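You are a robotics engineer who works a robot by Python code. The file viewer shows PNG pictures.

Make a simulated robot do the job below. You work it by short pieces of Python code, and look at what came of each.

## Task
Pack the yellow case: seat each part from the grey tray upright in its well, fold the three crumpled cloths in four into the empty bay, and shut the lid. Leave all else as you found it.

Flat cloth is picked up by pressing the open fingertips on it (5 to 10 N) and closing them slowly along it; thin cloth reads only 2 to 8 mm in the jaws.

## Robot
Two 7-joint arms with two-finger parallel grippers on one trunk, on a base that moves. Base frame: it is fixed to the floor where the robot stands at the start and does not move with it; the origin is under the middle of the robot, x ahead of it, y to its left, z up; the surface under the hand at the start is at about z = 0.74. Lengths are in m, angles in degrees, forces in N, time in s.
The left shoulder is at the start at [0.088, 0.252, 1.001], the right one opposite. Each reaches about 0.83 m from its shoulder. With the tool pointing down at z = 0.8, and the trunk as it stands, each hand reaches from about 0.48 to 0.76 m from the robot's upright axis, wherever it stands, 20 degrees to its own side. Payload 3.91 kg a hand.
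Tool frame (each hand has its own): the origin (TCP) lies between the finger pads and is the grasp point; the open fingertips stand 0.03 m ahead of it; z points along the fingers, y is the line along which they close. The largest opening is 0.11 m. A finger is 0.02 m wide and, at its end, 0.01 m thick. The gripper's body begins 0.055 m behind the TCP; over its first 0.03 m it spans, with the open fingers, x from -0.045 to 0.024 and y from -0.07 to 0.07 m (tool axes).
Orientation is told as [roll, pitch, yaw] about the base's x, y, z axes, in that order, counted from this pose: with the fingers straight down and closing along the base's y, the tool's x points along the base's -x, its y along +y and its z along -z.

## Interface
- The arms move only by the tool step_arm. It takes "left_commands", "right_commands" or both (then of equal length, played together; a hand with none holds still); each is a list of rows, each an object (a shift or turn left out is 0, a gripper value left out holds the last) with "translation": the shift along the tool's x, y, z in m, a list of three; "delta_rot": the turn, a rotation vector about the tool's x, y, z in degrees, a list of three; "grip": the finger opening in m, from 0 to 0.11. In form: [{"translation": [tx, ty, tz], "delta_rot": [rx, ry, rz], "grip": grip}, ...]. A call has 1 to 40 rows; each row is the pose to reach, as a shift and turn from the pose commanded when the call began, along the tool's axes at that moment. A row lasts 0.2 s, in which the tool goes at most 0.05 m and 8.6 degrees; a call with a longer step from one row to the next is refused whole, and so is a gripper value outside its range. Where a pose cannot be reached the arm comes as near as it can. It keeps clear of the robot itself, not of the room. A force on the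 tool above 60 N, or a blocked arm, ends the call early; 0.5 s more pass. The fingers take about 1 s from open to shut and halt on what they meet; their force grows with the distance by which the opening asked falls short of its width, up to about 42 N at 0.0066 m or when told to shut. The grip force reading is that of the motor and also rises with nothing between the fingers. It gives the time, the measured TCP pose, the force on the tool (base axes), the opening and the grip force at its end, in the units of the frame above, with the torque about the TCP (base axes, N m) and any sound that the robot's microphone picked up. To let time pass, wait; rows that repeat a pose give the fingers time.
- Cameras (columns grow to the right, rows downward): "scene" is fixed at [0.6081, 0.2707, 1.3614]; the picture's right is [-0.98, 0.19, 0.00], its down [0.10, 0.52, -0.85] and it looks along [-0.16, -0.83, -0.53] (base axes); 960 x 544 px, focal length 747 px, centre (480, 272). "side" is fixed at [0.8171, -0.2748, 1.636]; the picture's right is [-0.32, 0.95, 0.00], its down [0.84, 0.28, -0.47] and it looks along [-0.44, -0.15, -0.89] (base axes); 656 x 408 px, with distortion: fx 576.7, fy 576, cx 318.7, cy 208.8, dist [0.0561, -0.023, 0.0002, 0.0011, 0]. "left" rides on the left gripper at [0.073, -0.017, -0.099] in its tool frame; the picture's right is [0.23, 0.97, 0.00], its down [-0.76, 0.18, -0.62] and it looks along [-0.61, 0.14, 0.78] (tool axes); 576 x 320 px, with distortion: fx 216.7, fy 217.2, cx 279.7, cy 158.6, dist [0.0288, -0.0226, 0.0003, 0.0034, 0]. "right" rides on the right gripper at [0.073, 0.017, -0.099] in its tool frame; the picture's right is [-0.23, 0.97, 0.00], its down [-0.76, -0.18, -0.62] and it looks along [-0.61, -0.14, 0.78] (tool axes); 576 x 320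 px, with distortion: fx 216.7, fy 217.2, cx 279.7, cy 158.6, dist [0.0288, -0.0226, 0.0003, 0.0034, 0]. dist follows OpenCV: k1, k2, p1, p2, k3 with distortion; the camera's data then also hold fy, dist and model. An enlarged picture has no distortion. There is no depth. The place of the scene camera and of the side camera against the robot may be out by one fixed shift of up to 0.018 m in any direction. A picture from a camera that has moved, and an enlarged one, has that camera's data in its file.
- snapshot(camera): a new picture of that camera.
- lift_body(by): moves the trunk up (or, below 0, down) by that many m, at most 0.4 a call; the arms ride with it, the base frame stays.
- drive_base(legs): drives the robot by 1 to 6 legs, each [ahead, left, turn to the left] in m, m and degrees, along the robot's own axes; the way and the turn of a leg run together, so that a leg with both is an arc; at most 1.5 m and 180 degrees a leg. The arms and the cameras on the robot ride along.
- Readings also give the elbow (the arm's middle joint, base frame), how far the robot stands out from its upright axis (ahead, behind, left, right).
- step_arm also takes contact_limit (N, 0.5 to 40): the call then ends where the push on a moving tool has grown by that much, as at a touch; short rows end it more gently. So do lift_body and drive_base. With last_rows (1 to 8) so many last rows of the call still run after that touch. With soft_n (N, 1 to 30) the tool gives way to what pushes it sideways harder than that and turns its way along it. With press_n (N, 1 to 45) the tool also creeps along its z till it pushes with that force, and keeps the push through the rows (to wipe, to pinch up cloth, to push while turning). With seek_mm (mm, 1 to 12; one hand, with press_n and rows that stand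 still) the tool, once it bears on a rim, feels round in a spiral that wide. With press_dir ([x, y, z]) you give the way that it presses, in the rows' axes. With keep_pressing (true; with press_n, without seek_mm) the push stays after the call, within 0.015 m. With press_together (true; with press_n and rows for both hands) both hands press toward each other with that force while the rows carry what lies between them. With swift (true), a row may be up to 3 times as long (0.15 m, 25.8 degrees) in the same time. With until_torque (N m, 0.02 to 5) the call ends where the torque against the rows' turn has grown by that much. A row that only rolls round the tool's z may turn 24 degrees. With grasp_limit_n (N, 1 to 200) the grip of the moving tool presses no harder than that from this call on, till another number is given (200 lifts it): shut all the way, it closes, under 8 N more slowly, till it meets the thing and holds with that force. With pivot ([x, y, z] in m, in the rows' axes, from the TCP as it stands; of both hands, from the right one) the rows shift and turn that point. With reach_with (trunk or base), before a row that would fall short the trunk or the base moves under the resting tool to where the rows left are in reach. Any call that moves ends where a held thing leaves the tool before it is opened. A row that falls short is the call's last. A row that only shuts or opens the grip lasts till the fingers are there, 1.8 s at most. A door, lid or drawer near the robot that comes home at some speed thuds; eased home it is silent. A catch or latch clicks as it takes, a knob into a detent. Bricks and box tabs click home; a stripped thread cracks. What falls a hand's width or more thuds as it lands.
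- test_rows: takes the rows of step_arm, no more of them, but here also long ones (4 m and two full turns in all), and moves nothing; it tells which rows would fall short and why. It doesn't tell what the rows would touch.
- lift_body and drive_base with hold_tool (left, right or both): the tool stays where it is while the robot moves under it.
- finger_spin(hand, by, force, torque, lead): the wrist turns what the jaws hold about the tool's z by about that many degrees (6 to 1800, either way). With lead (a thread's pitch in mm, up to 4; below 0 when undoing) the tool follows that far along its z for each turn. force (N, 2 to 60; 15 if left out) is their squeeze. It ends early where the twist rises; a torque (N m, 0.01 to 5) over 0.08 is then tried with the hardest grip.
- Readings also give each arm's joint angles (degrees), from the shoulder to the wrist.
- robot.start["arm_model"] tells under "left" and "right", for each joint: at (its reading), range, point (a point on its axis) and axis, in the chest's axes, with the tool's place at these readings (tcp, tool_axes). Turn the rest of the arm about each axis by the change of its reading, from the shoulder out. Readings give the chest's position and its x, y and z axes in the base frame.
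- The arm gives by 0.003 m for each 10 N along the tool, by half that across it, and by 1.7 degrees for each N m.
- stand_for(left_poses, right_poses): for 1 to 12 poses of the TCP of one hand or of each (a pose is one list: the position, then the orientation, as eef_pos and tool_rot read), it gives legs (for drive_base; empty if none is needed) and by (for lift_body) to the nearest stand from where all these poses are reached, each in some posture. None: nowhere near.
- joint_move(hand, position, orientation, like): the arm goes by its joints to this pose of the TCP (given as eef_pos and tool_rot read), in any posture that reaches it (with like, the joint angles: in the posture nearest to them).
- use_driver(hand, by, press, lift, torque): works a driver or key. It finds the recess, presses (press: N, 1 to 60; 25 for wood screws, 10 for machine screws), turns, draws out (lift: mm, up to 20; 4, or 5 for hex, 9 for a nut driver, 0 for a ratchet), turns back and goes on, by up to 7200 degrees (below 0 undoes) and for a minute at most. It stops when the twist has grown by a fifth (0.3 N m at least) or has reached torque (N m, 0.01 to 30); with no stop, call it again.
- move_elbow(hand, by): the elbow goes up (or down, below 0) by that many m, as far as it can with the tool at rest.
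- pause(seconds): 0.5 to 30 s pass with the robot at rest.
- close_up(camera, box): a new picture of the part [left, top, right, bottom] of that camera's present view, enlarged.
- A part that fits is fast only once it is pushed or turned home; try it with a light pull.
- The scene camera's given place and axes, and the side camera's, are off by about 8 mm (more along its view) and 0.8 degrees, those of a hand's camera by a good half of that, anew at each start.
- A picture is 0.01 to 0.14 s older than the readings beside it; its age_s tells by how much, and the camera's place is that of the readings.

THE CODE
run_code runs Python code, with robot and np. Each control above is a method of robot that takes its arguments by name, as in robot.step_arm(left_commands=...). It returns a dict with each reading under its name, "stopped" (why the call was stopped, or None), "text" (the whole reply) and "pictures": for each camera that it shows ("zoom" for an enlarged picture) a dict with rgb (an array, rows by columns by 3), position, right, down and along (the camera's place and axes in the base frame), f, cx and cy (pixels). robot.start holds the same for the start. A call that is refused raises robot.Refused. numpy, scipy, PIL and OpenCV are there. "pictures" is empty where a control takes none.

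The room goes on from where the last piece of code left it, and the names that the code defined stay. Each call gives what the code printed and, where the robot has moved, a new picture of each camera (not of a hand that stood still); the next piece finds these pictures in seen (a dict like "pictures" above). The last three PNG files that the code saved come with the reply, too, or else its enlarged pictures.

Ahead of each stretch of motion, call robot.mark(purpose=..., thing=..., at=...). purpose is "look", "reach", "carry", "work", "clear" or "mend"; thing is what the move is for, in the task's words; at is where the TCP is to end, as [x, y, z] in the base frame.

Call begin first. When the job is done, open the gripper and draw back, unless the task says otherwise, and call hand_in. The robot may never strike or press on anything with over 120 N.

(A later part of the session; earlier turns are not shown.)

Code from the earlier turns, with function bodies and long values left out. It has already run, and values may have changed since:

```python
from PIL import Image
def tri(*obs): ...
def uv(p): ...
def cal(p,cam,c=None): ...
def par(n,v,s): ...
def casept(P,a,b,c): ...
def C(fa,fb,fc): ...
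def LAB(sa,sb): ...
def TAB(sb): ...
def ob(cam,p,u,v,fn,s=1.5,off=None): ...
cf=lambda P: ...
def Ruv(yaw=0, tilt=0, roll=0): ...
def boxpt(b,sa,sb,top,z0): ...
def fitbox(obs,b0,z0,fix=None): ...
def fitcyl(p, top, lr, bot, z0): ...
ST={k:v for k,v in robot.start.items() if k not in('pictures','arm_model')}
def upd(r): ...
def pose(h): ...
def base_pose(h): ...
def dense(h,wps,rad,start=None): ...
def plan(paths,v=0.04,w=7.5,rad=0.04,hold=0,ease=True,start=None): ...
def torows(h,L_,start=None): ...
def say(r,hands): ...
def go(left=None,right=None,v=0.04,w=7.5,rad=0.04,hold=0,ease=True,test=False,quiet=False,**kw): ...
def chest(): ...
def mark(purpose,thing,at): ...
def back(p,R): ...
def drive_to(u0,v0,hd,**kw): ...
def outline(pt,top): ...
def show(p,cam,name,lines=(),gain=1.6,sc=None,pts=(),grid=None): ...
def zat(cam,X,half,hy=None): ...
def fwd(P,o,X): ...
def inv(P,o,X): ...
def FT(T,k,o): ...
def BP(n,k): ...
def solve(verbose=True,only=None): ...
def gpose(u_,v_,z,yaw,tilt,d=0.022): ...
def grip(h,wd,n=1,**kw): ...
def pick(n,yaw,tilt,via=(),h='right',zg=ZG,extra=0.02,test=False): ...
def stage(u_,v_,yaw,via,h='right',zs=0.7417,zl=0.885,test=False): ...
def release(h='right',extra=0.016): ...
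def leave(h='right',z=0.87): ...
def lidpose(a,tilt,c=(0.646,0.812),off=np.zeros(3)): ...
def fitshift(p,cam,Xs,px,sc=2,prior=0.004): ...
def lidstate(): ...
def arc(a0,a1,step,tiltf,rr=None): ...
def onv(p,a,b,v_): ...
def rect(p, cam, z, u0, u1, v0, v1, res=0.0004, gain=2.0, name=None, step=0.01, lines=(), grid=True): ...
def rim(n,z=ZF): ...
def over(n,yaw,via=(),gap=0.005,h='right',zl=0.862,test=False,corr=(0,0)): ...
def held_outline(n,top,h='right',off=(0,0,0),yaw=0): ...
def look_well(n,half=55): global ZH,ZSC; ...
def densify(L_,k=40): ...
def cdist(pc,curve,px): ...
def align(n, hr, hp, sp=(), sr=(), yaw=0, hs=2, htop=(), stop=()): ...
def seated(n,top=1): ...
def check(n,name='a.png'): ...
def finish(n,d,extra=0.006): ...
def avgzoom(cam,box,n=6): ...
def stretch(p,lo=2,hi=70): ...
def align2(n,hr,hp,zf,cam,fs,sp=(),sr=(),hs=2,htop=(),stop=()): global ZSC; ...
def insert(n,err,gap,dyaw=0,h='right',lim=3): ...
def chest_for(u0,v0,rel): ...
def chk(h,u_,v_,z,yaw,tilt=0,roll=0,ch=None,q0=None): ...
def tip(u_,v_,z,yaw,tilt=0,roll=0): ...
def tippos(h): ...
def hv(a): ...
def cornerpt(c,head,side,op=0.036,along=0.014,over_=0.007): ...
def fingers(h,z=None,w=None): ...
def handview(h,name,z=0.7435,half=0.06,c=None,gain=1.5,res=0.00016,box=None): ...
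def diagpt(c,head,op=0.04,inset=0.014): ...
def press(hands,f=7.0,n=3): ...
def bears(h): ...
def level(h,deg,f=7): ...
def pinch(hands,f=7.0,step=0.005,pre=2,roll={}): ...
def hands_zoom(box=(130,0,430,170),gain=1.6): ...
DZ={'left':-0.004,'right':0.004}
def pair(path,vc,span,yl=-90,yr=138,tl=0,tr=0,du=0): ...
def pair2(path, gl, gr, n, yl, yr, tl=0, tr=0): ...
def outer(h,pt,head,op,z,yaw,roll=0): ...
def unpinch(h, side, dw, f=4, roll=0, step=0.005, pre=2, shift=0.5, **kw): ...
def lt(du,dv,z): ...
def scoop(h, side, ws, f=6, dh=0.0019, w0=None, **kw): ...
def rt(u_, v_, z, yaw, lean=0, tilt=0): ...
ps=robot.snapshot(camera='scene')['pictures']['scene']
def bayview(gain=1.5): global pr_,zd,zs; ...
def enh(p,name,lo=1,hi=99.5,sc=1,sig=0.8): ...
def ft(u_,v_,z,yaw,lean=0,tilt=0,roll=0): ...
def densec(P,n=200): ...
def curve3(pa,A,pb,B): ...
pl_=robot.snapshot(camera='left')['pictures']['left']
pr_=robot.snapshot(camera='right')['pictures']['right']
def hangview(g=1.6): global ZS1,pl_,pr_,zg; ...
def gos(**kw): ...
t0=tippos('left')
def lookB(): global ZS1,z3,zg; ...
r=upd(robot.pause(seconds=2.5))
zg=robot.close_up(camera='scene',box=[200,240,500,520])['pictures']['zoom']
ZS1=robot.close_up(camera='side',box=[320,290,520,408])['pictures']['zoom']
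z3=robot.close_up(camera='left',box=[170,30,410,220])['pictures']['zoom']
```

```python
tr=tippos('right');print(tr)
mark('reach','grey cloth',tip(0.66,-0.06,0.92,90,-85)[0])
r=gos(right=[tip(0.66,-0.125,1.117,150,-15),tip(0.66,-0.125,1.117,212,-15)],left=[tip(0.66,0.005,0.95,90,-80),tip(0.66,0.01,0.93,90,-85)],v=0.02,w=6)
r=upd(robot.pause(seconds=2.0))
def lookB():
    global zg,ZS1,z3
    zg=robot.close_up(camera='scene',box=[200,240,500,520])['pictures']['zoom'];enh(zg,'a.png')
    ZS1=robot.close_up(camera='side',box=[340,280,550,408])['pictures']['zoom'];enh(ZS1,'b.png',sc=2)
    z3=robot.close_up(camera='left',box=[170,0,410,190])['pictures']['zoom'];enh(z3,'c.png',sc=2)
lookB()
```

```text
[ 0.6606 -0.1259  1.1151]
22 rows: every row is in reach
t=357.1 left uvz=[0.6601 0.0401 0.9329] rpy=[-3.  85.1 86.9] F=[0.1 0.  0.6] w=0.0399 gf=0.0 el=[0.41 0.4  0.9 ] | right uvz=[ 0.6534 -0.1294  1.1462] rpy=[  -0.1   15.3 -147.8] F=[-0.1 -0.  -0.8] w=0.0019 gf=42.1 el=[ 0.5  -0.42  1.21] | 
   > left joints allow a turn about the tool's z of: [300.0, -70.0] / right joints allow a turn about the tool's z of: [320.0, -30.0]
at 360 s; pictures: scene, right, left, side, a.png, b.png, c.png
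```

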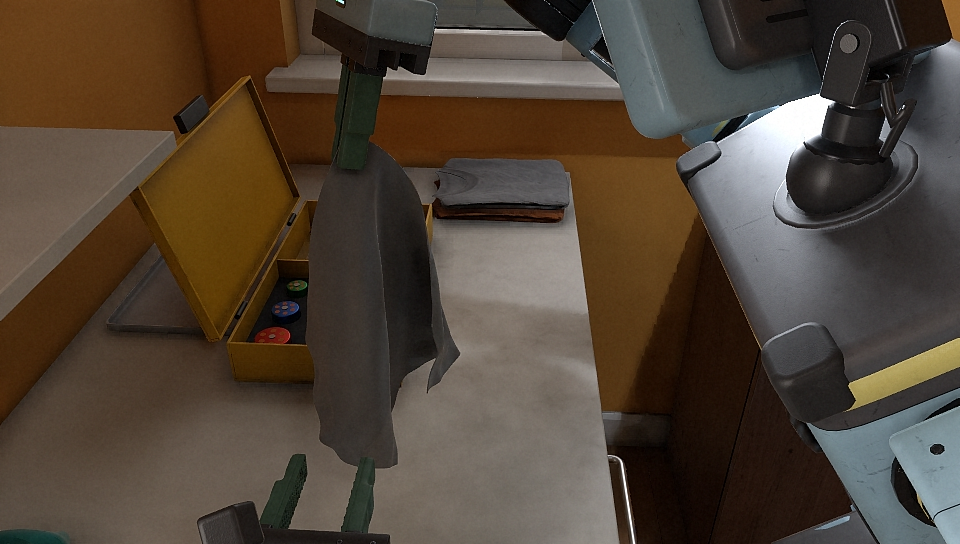

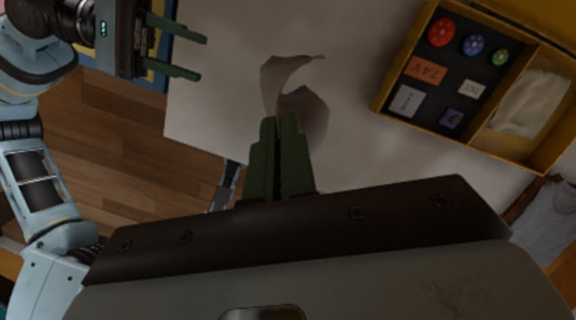

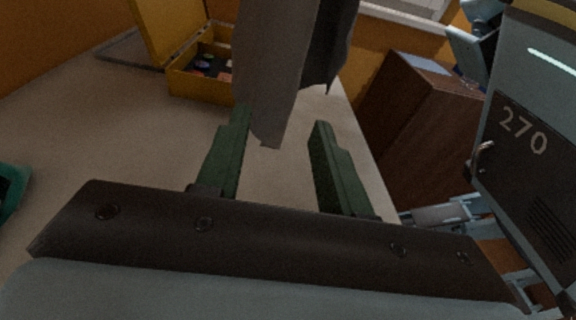

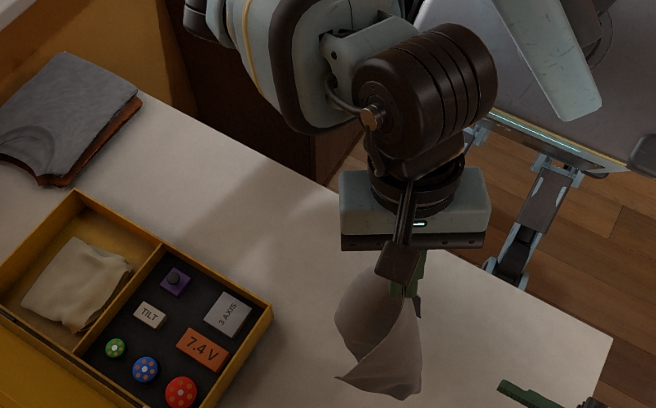

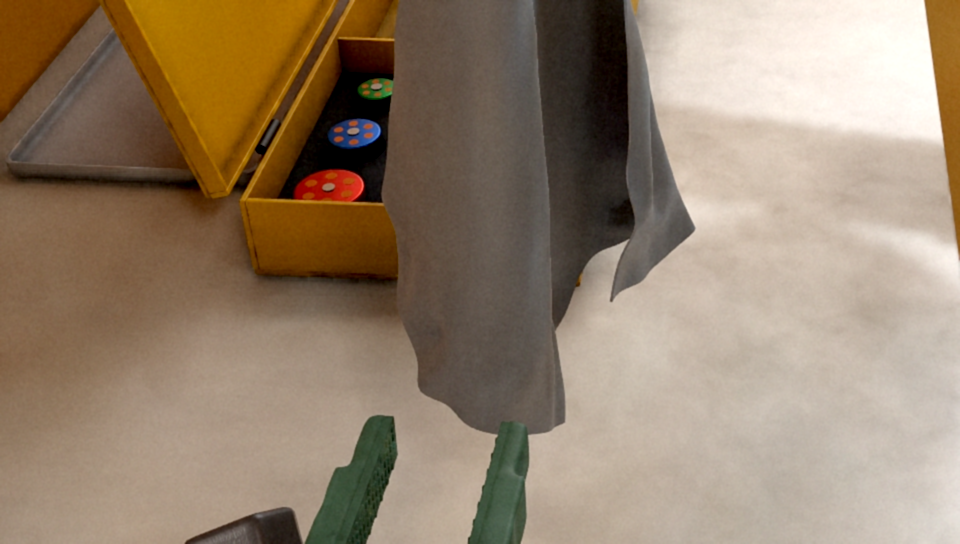

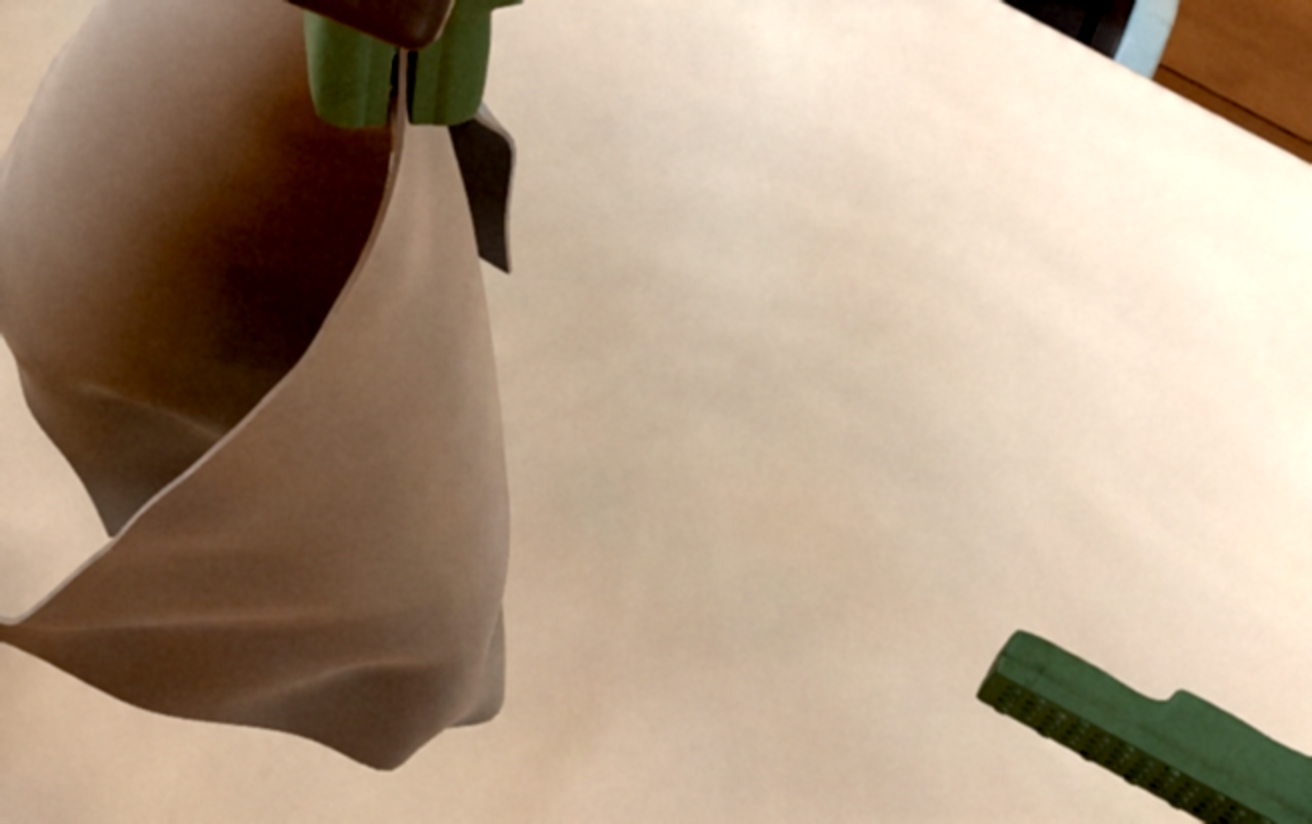

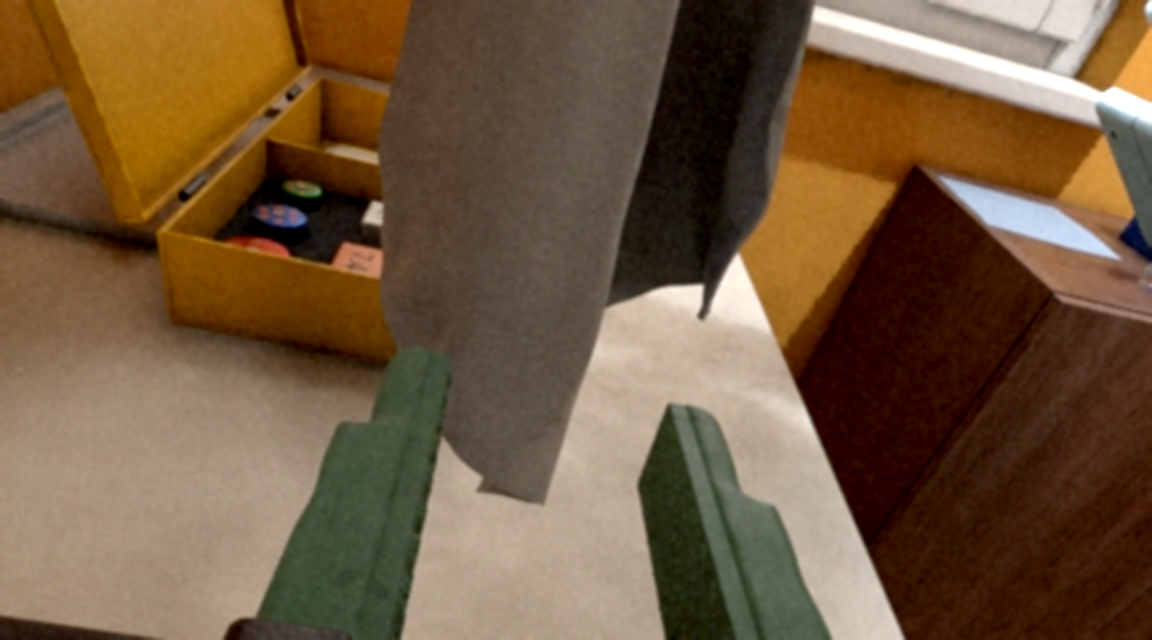

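```python
zg=robot.close_up(camera='scene',box=[370,260,500,420])['pictures']['zoom'];enh(zg,'a.png')
ZS1=robot.close_up(camera='side',box=[380,280,460,340])['pictures']['zoom'];enh(ZS1,'b.png',sc=2)
z3=robot.close_up(camera='left',box=[280,20,380,110])['pictures']['zoom'];enh(z3,'c.png',sc=2,hi=80)
```

```text
at 361 s; pictures: a.png, b.png, c.png
```

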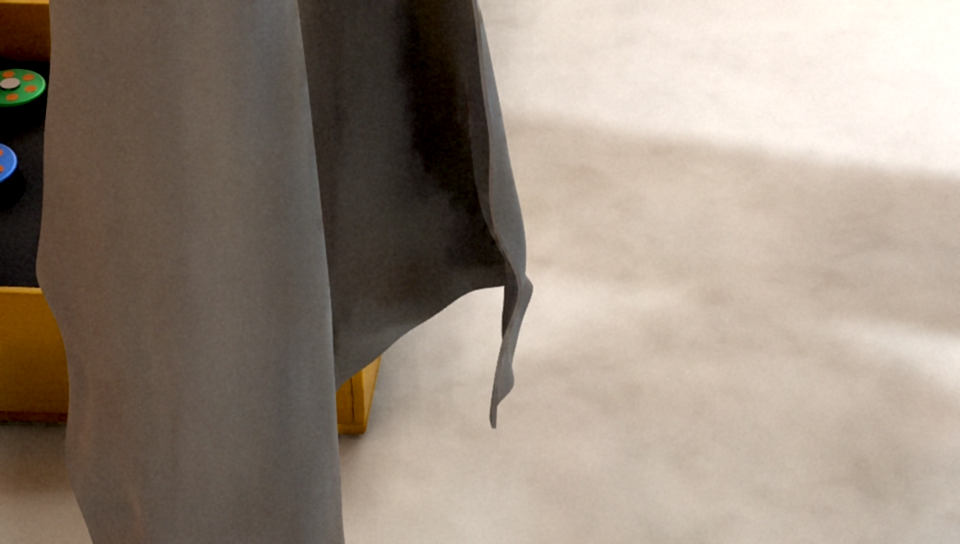

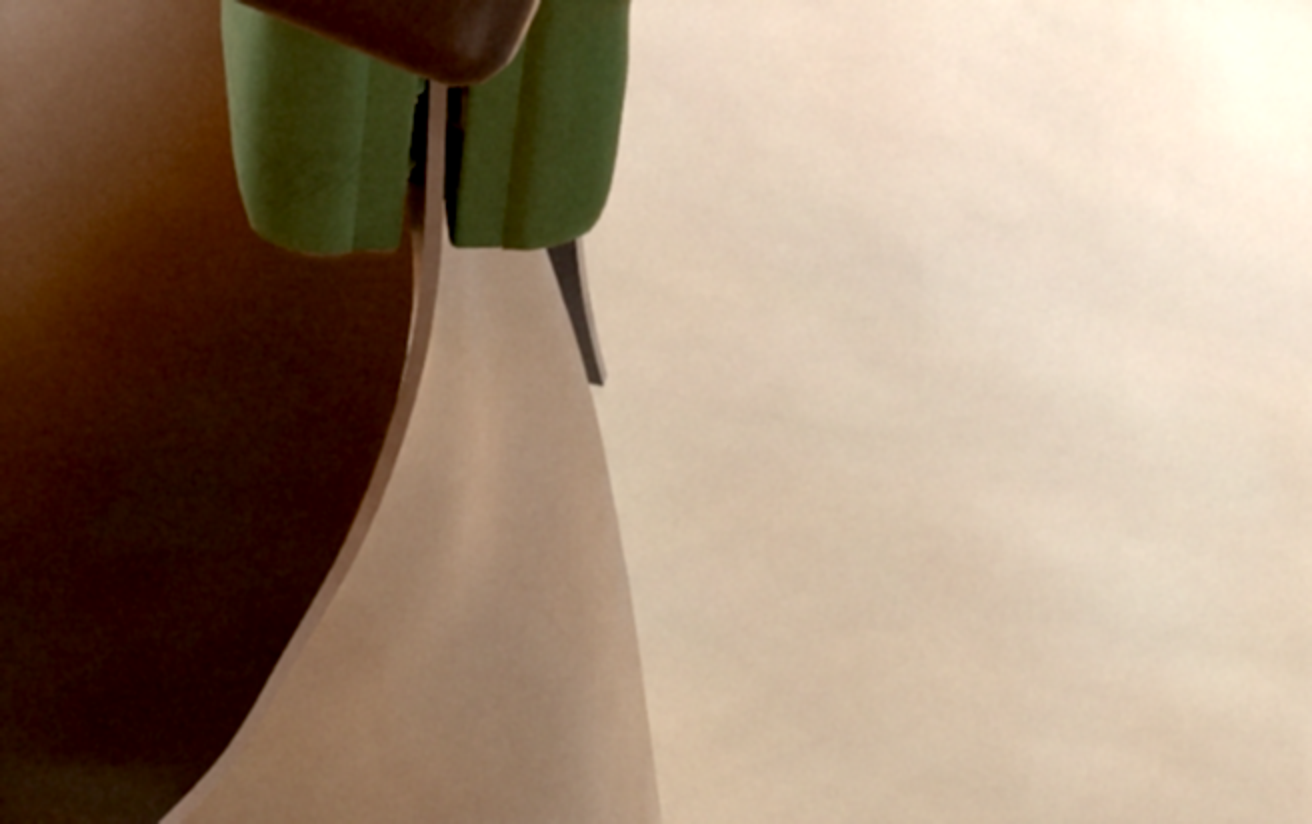

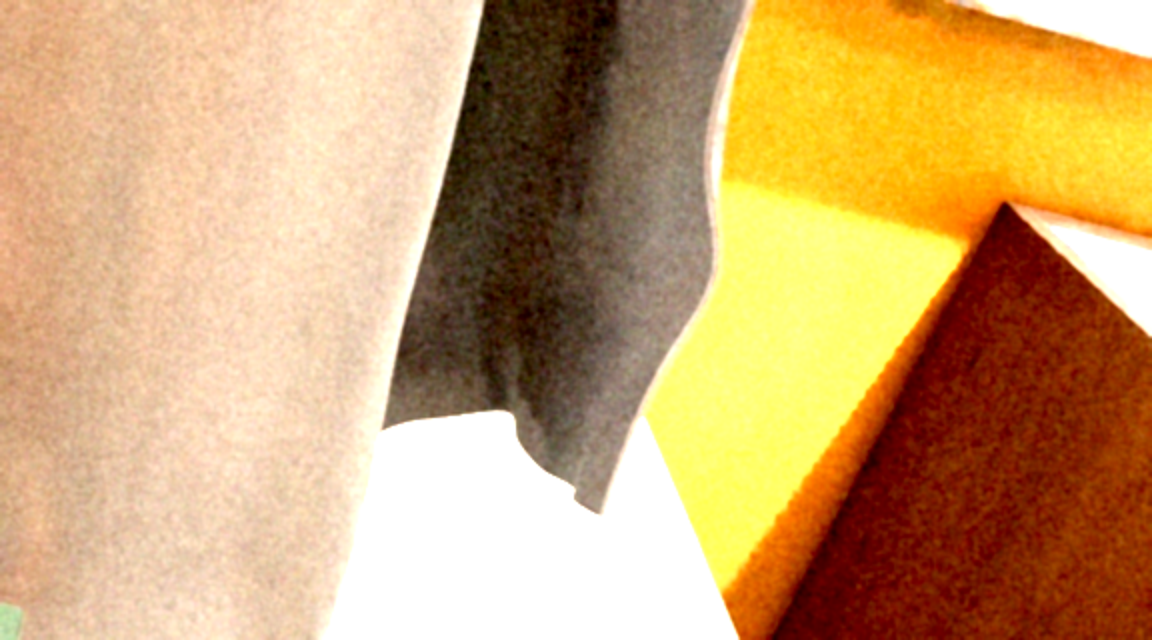

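```python
cS=cal(zg,'scene');cD=cal(ZS1,'side');cL=cal(z3,'left')
B3,res=tri((cS,493,428),(cD,300,192.5),(cL,300,256.5));print(uv(B3),res)
print(uv(tri((cS,493,428),(cD,300,192.5))[0]),uv(tri((cD,300,192.5),(cL,300,256.5))[0]))
print('side edge');curve3(cL,np.array([(640,415),(705,300),(712,150)])/2,cS,[(493,428),(503,350),(517,280),(490,225),(480,100),(475,0)])
print('bottom edge');curve3(cL,np.array([(575,490),(520,445),(505,412)])/2,cS,[(493,428),(513,388),(520,330),(532,290),(505,286),(470,292)])
for yaw,b in((90,(0.615,-0.135)),(75,(0.615,-0.135))):
    go(left=[tip(0.63,-0.04,0.92,yaw,-85),tip(b[0],b[1],0.905,yaw,-85)],test=True)
```

```text
[ 0.5939 -0.1129  0.907 ] [0.0004, 0.0004, 0.0005]
[ 0.5939 -0.1127  0.9078] [ 0.5938 -0.1128  0.9066]
side edge
[320.  207.5] [ 0.5924 -0.1189  0.9211] 0.0
[352.5 150. ] [ 0.5895 -0.1202  0.9398] 0.0
[356.  75.] [ 0.5941 -0.1311  0.9572] 0.0001
bottom edge
[287.5 245. ] [ 0.5918 -0.1371  0.8991] 0.0
[260.  222.5] [ 0.5927 -0.1789  0.888 ] 0.0
[252.5 206. ] [ 0.5916 -0.2033  0.8845] 0.0
6 rows: every row is in reach
6 rows: every row is in reach
at 361 s; pictures: scene, side
```

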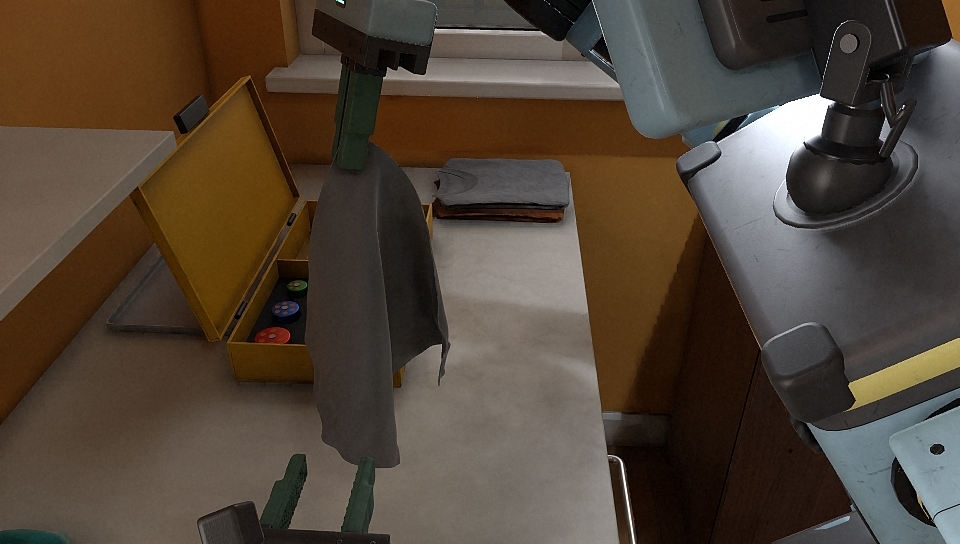

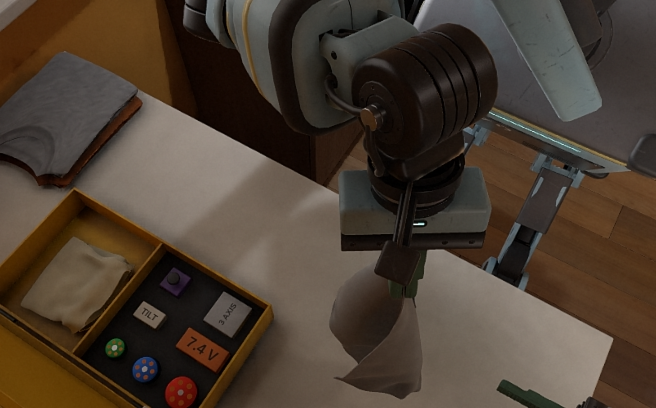

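```python
mark('reach','grey cloth',tip(0.597,-0.135,0.912,90,-83)[0])
r=gos(left=[tip(0.603,-0.05,0.92,90,-83)+(0.05,),tip(0.597,-0.095,0.916,90,-83),tip(0.597,-0.136,0.911,90,-83)],v=[0.03,0.02,0.015],rad=0.015)
ZS1=robot.close_up(camera='side',box=[380,280,500,370])['pictures']['zoom'];enh(ZS1,'b.png',sc=2)
z3=robot.close_up(camera='left',box=[200,40,380,200])['pictures']['zoom'];enh(z3,'c.png',sc=2)
```

```text
9 rows: every row is in reach
t=363.3 left uvz=[ 0.5974 -0.1076  0.9146] rpy=[-1.  83.1 89.3] F=[ 0.2 -0.1  0.5] w=0.0498 gf=0.0 el=[0.46 0.35 0.9 ] | 
   > left joints allow a turn about the tool's z of: [310.0, -70.0]
at 364 s; pictures: scene, left, side, b.png, c.png
```

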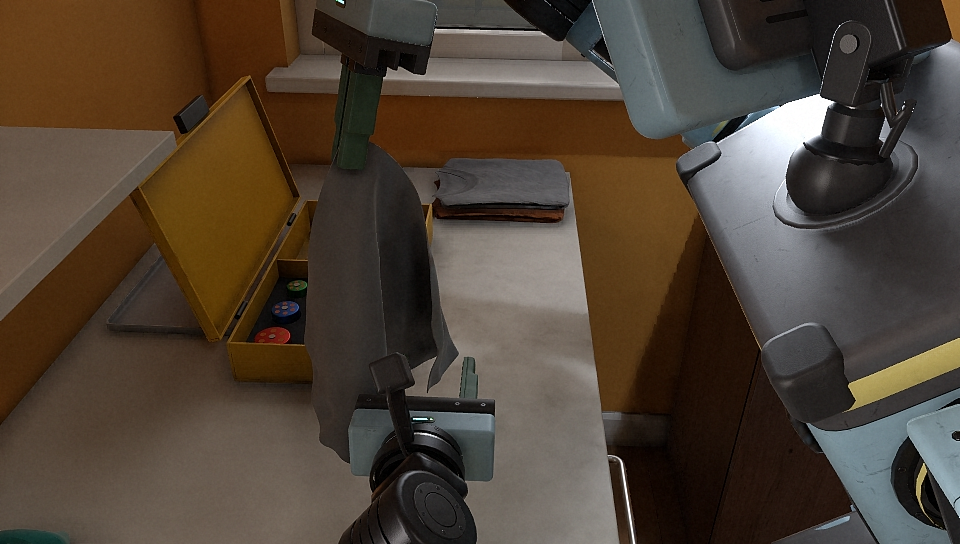

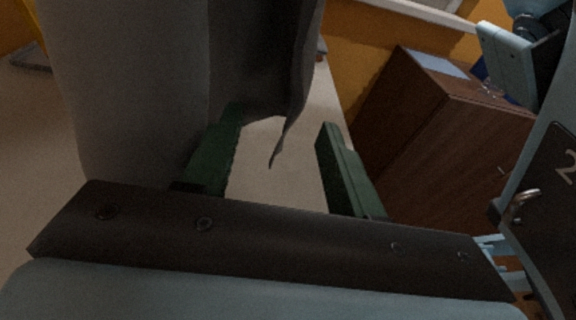

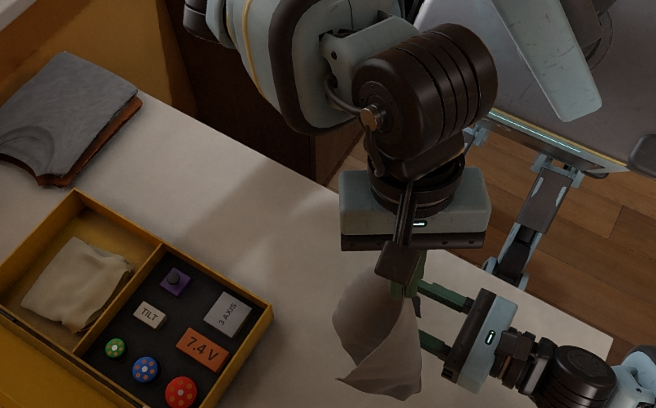

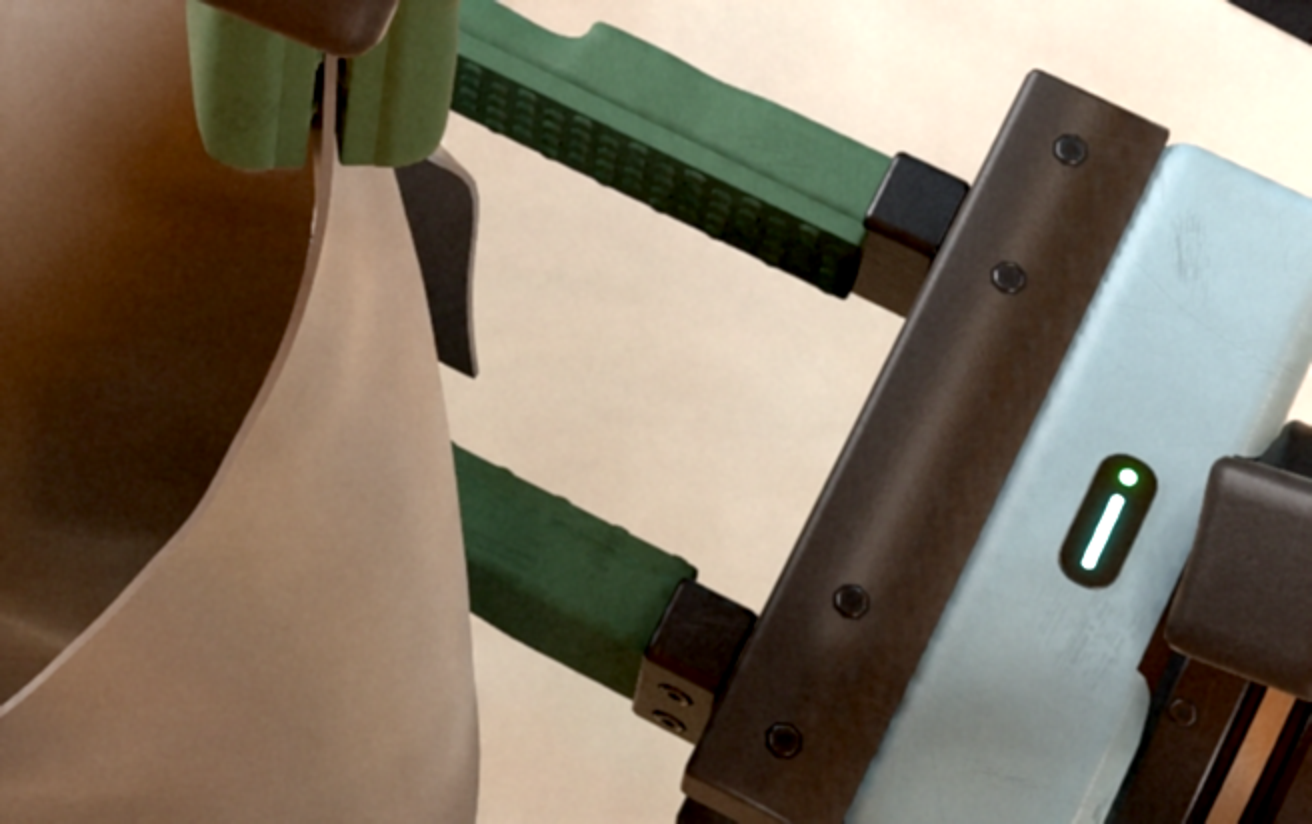

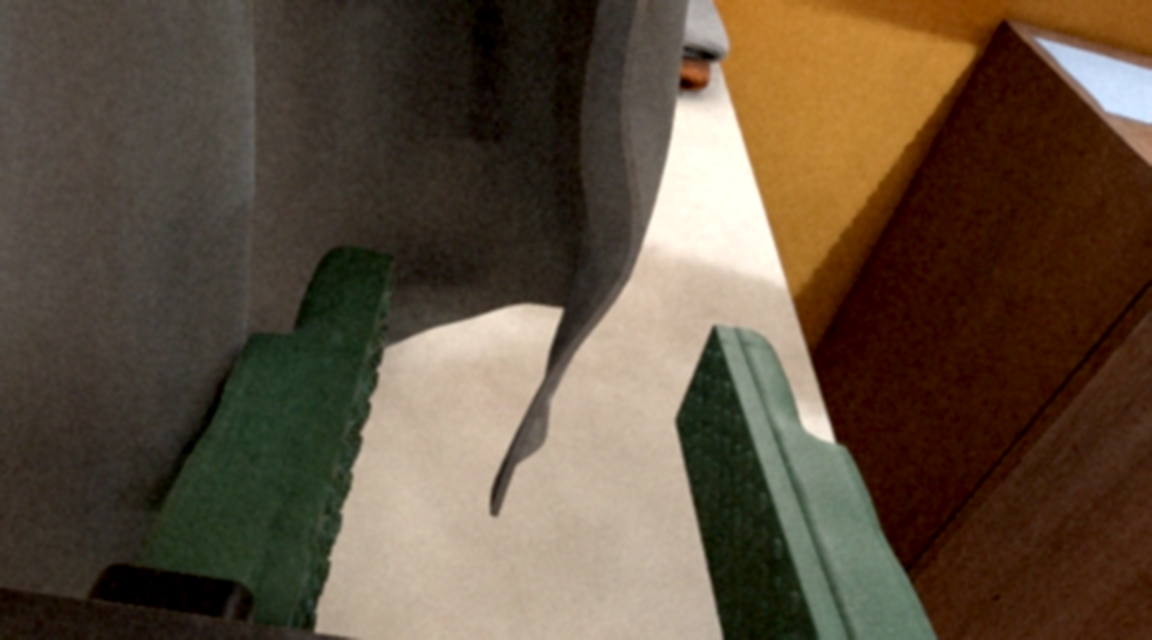

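```python
r=grip('left',0.0);say(r,['left'])
assert 0.001<ST['left_gripper_width']<0.0035
mark('work','grey cloth',tip(0.60,-0.21,1.02,90,12)[0])
PL=[tip(0.605,-0.07,0.945,90,-65),tip(0.61,-0.005,0.985,90,-38),tip(0.60,0.022,1.012,90,-12)]
PR=[tip(0.645,-0.165,1.105,172,-5),tip(0.62,-0.195,1.06,130,5),tip(0.60,-0.205,1.02,90,14)]
print([round(float(np.linalg.norm((a[0]+0.03*a[1][:,2])-(b[0]+0.03*b[1][:,2]))),3) for a,b in zip(PL,PR)])
r=gos(left=PL,right=PR,v=0.03,w=7)
hangview()
```

```text
t=364.8 left uvz=[ 0.5974 -0.1072  0.9146] rpy=[-0.8 83.1 89.6] F=[ 0.3 -0.   0.7] w=0.0019 gf=41.9 el=[0.46 0.35 0.9 ] | 
   > left joints allow a turn about the tool's z of: [310.0, -70.0]
[0.19, 0.205, 0.227]
20 rows: every row is in reach
t=369.4 left uvz=[0.6012 0.0283 1.0421] rpy=[ 0.2 11.7 89.8] F=[ 0.7 -0.3  0.3] w=0.0019 gf=41.8 el=[0.48 0.33 1.12] | right uvz=[ 0.5997 -0.2126  1.0497] rpy=[  0.4 -13.8  90. ] F=[ 0.2  0.  -0.6] w=0.0019 gf=41.8 el=[ 0.48 -0.53  1.15] | 
   > left joints allow a turn about the tool's z of: [340.0, -10.0] / right joints allow a turn about the tool's z of: [190.0, -160.0]
at 370 s; pictures: scene, right, left, side, a.png, b.png, c.png
```

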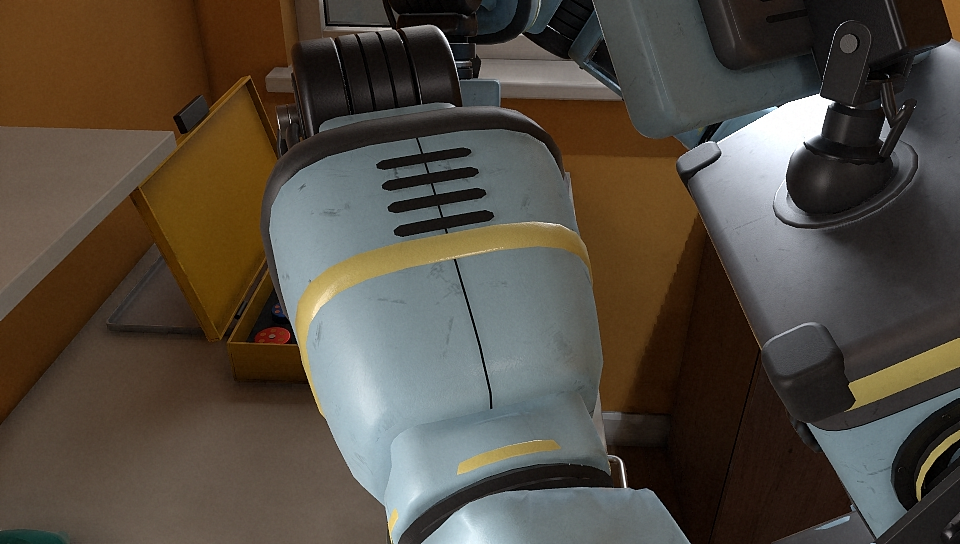

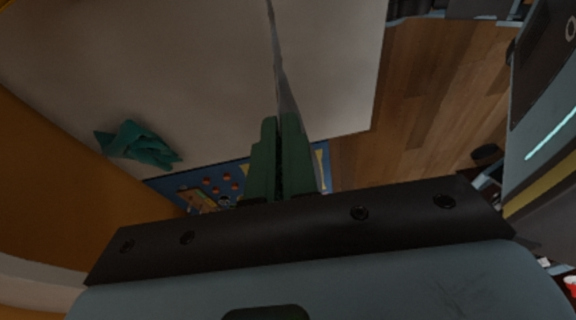

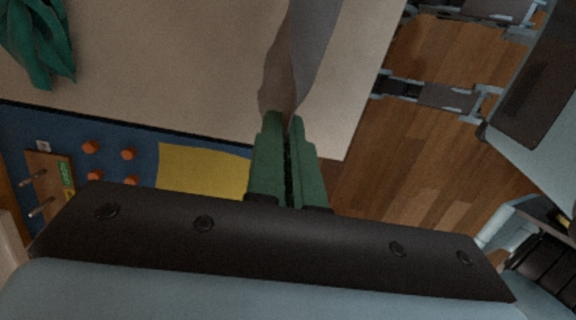

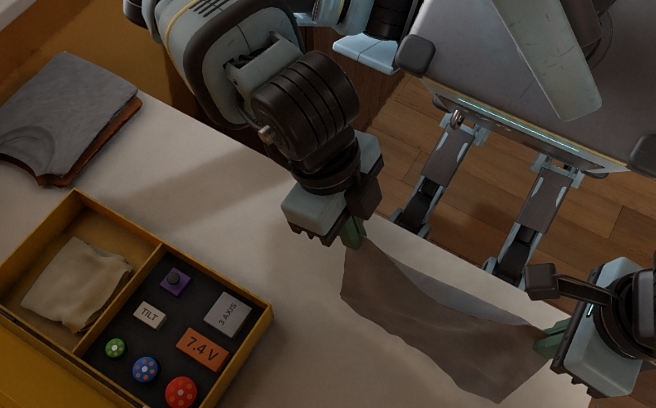

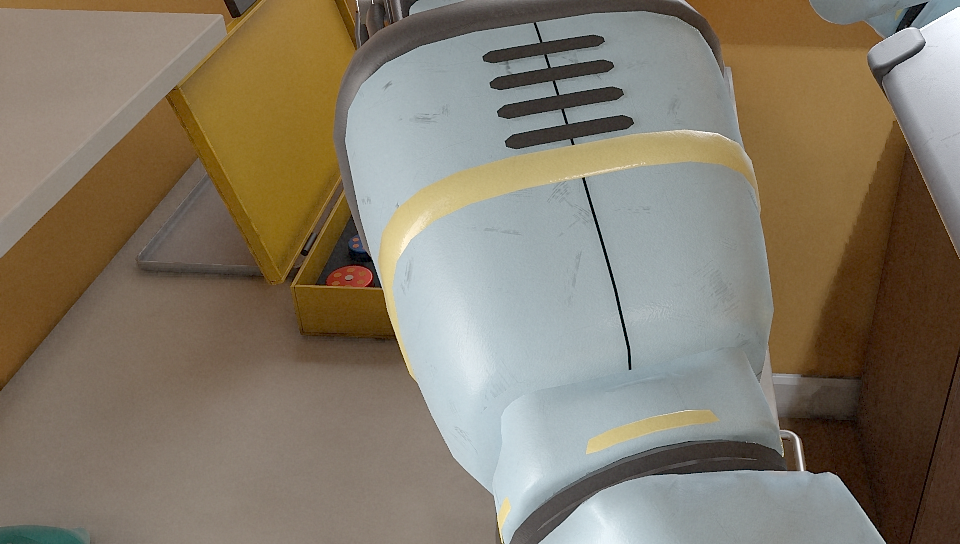

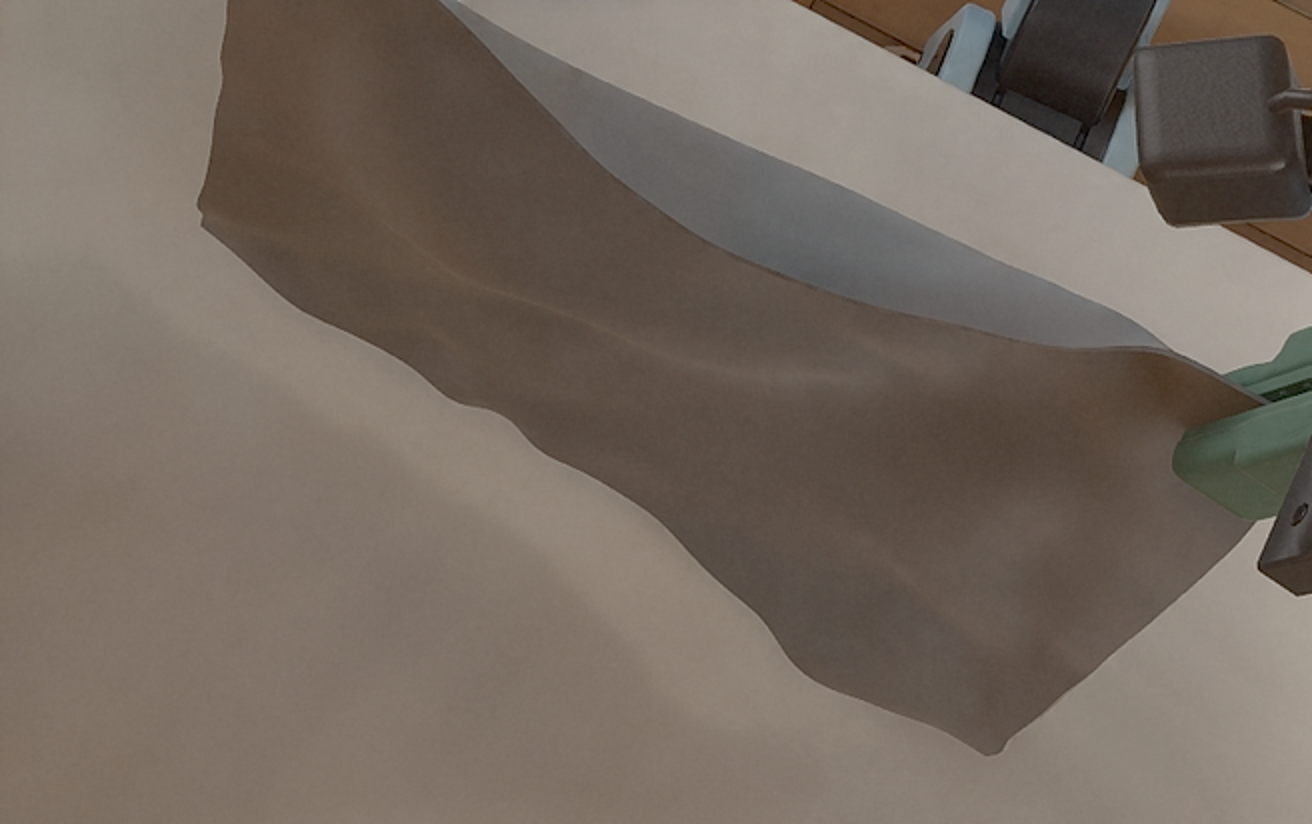

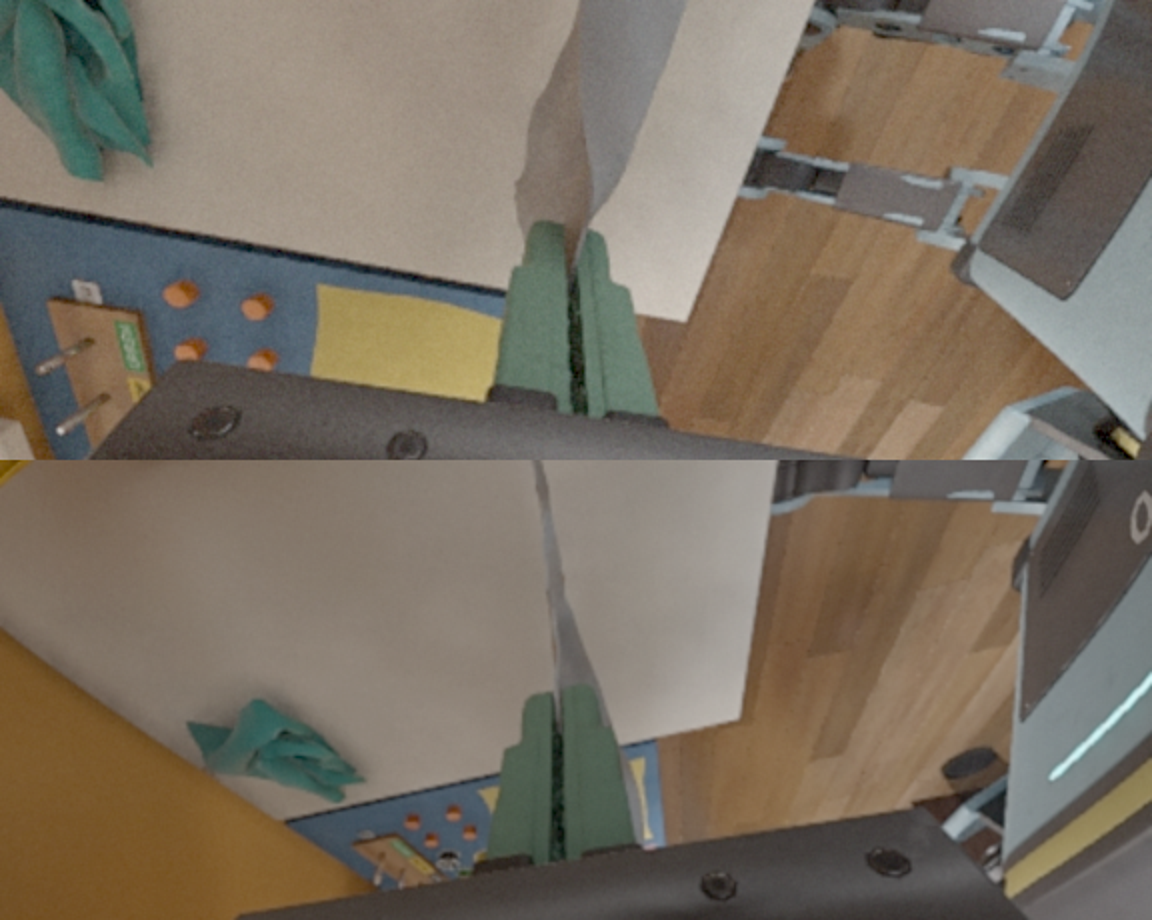

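```python
def duo(path,vl,vr,tl=-12,tr=14,yl=90,yr=90,du=0):
    return dict(left=[ft(a+du/2,vl,z+DZ['left'],yl,ln,tl) for a,z,ln in path],right=[ft(a-du/2,vr,z+DZ['right'],yr,ln,tr) for a,z,ln in path])
VL,VR=0.024,-0.210
P1=[(0.588,0.995,0),(0.603,0.972,0),(0.68,0.935,2),(0.755,0.865,6),(0.763,0.828,8)]
go(test=True,**duo(P1+[(0.70,0.825,20),(0.65,0.795,30),(0.615,0.758,35),(0.56,0.76,35)],VL,VR))
mark('work','grey cloth',duo(P1,VL,VR)['right'][-1][0])
r=gos(**duo(P1,VL,VR),v=0.025,w=5,rad=0.03)
def deskview(z=0.7435,g=1.6):
    global ps,pl_,pr_
    ps=robot.close_up(camera='side',box=[280,270,540,408])['pictures']['zoom']
    rect(ps,'side',z,0.52,0.78,-0.26,0.08,res=0.0004,gain=g,name='a.png',step=0.02)
    pl_=robot.snapshot(camera='left')['pictures']['left'];pr_=robot.snapshot(camera='right')['pictures']['right']
    a=np.vstack([np.asarray(pl_['rgb'])[:230],np.asarray(pr_['rgb'])[:230]]).astype(float)
    Image.fromarray((255*(a/255)**(1/1.8)).astype(np.uint8)).resize((1152,920),Image.BICUBIC).save('c.png')
deskview()
```

```text
14 rows: left hand would fall short: row 13, 14 (row 13: joint 4, 7 at its end (1 is at the shoulder); short by 0.011 m and 0.0 degrees; the last pose is in reach with the trunk moved by 0.05 m; with reach_with the robot looks for a place from which the rows are in reach)
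right hand would fall short: row 14 (row 14: joint 4 at its end (1 is at the shoulder); short by 0.016 m and 0.0 degrees; the last pose is in reach with the trunk moved by 0.05 m; with reach_with the robot looks for a place from which the rows are in reach)
13 rows: every row is in reach
t=373.1 left uvz=[0.7597 0.0296 0.8517] rpy=[-8.  11.8 88.2] F=[0.5 0.2 0.7] w=0.0019 gf=42.4 el=[0.52 0.3  1.03] | right uvz=[ 0.7591 -0.2168  0.8614] rpy=[ -8.4 -13.9  92. ] F=[ 0.   0.  -0.7] w=0.0019 gf=41.2 el=[ 0.53 -0.5   1.05] | 
   > left joints allow a turn about the tool's z of: [310.0, -30.0] / right joints allow a turn about the tool's z of: [210.0, -130.0]
at 373 s; pictures: scene, right, left, side, a.png, c.png
```

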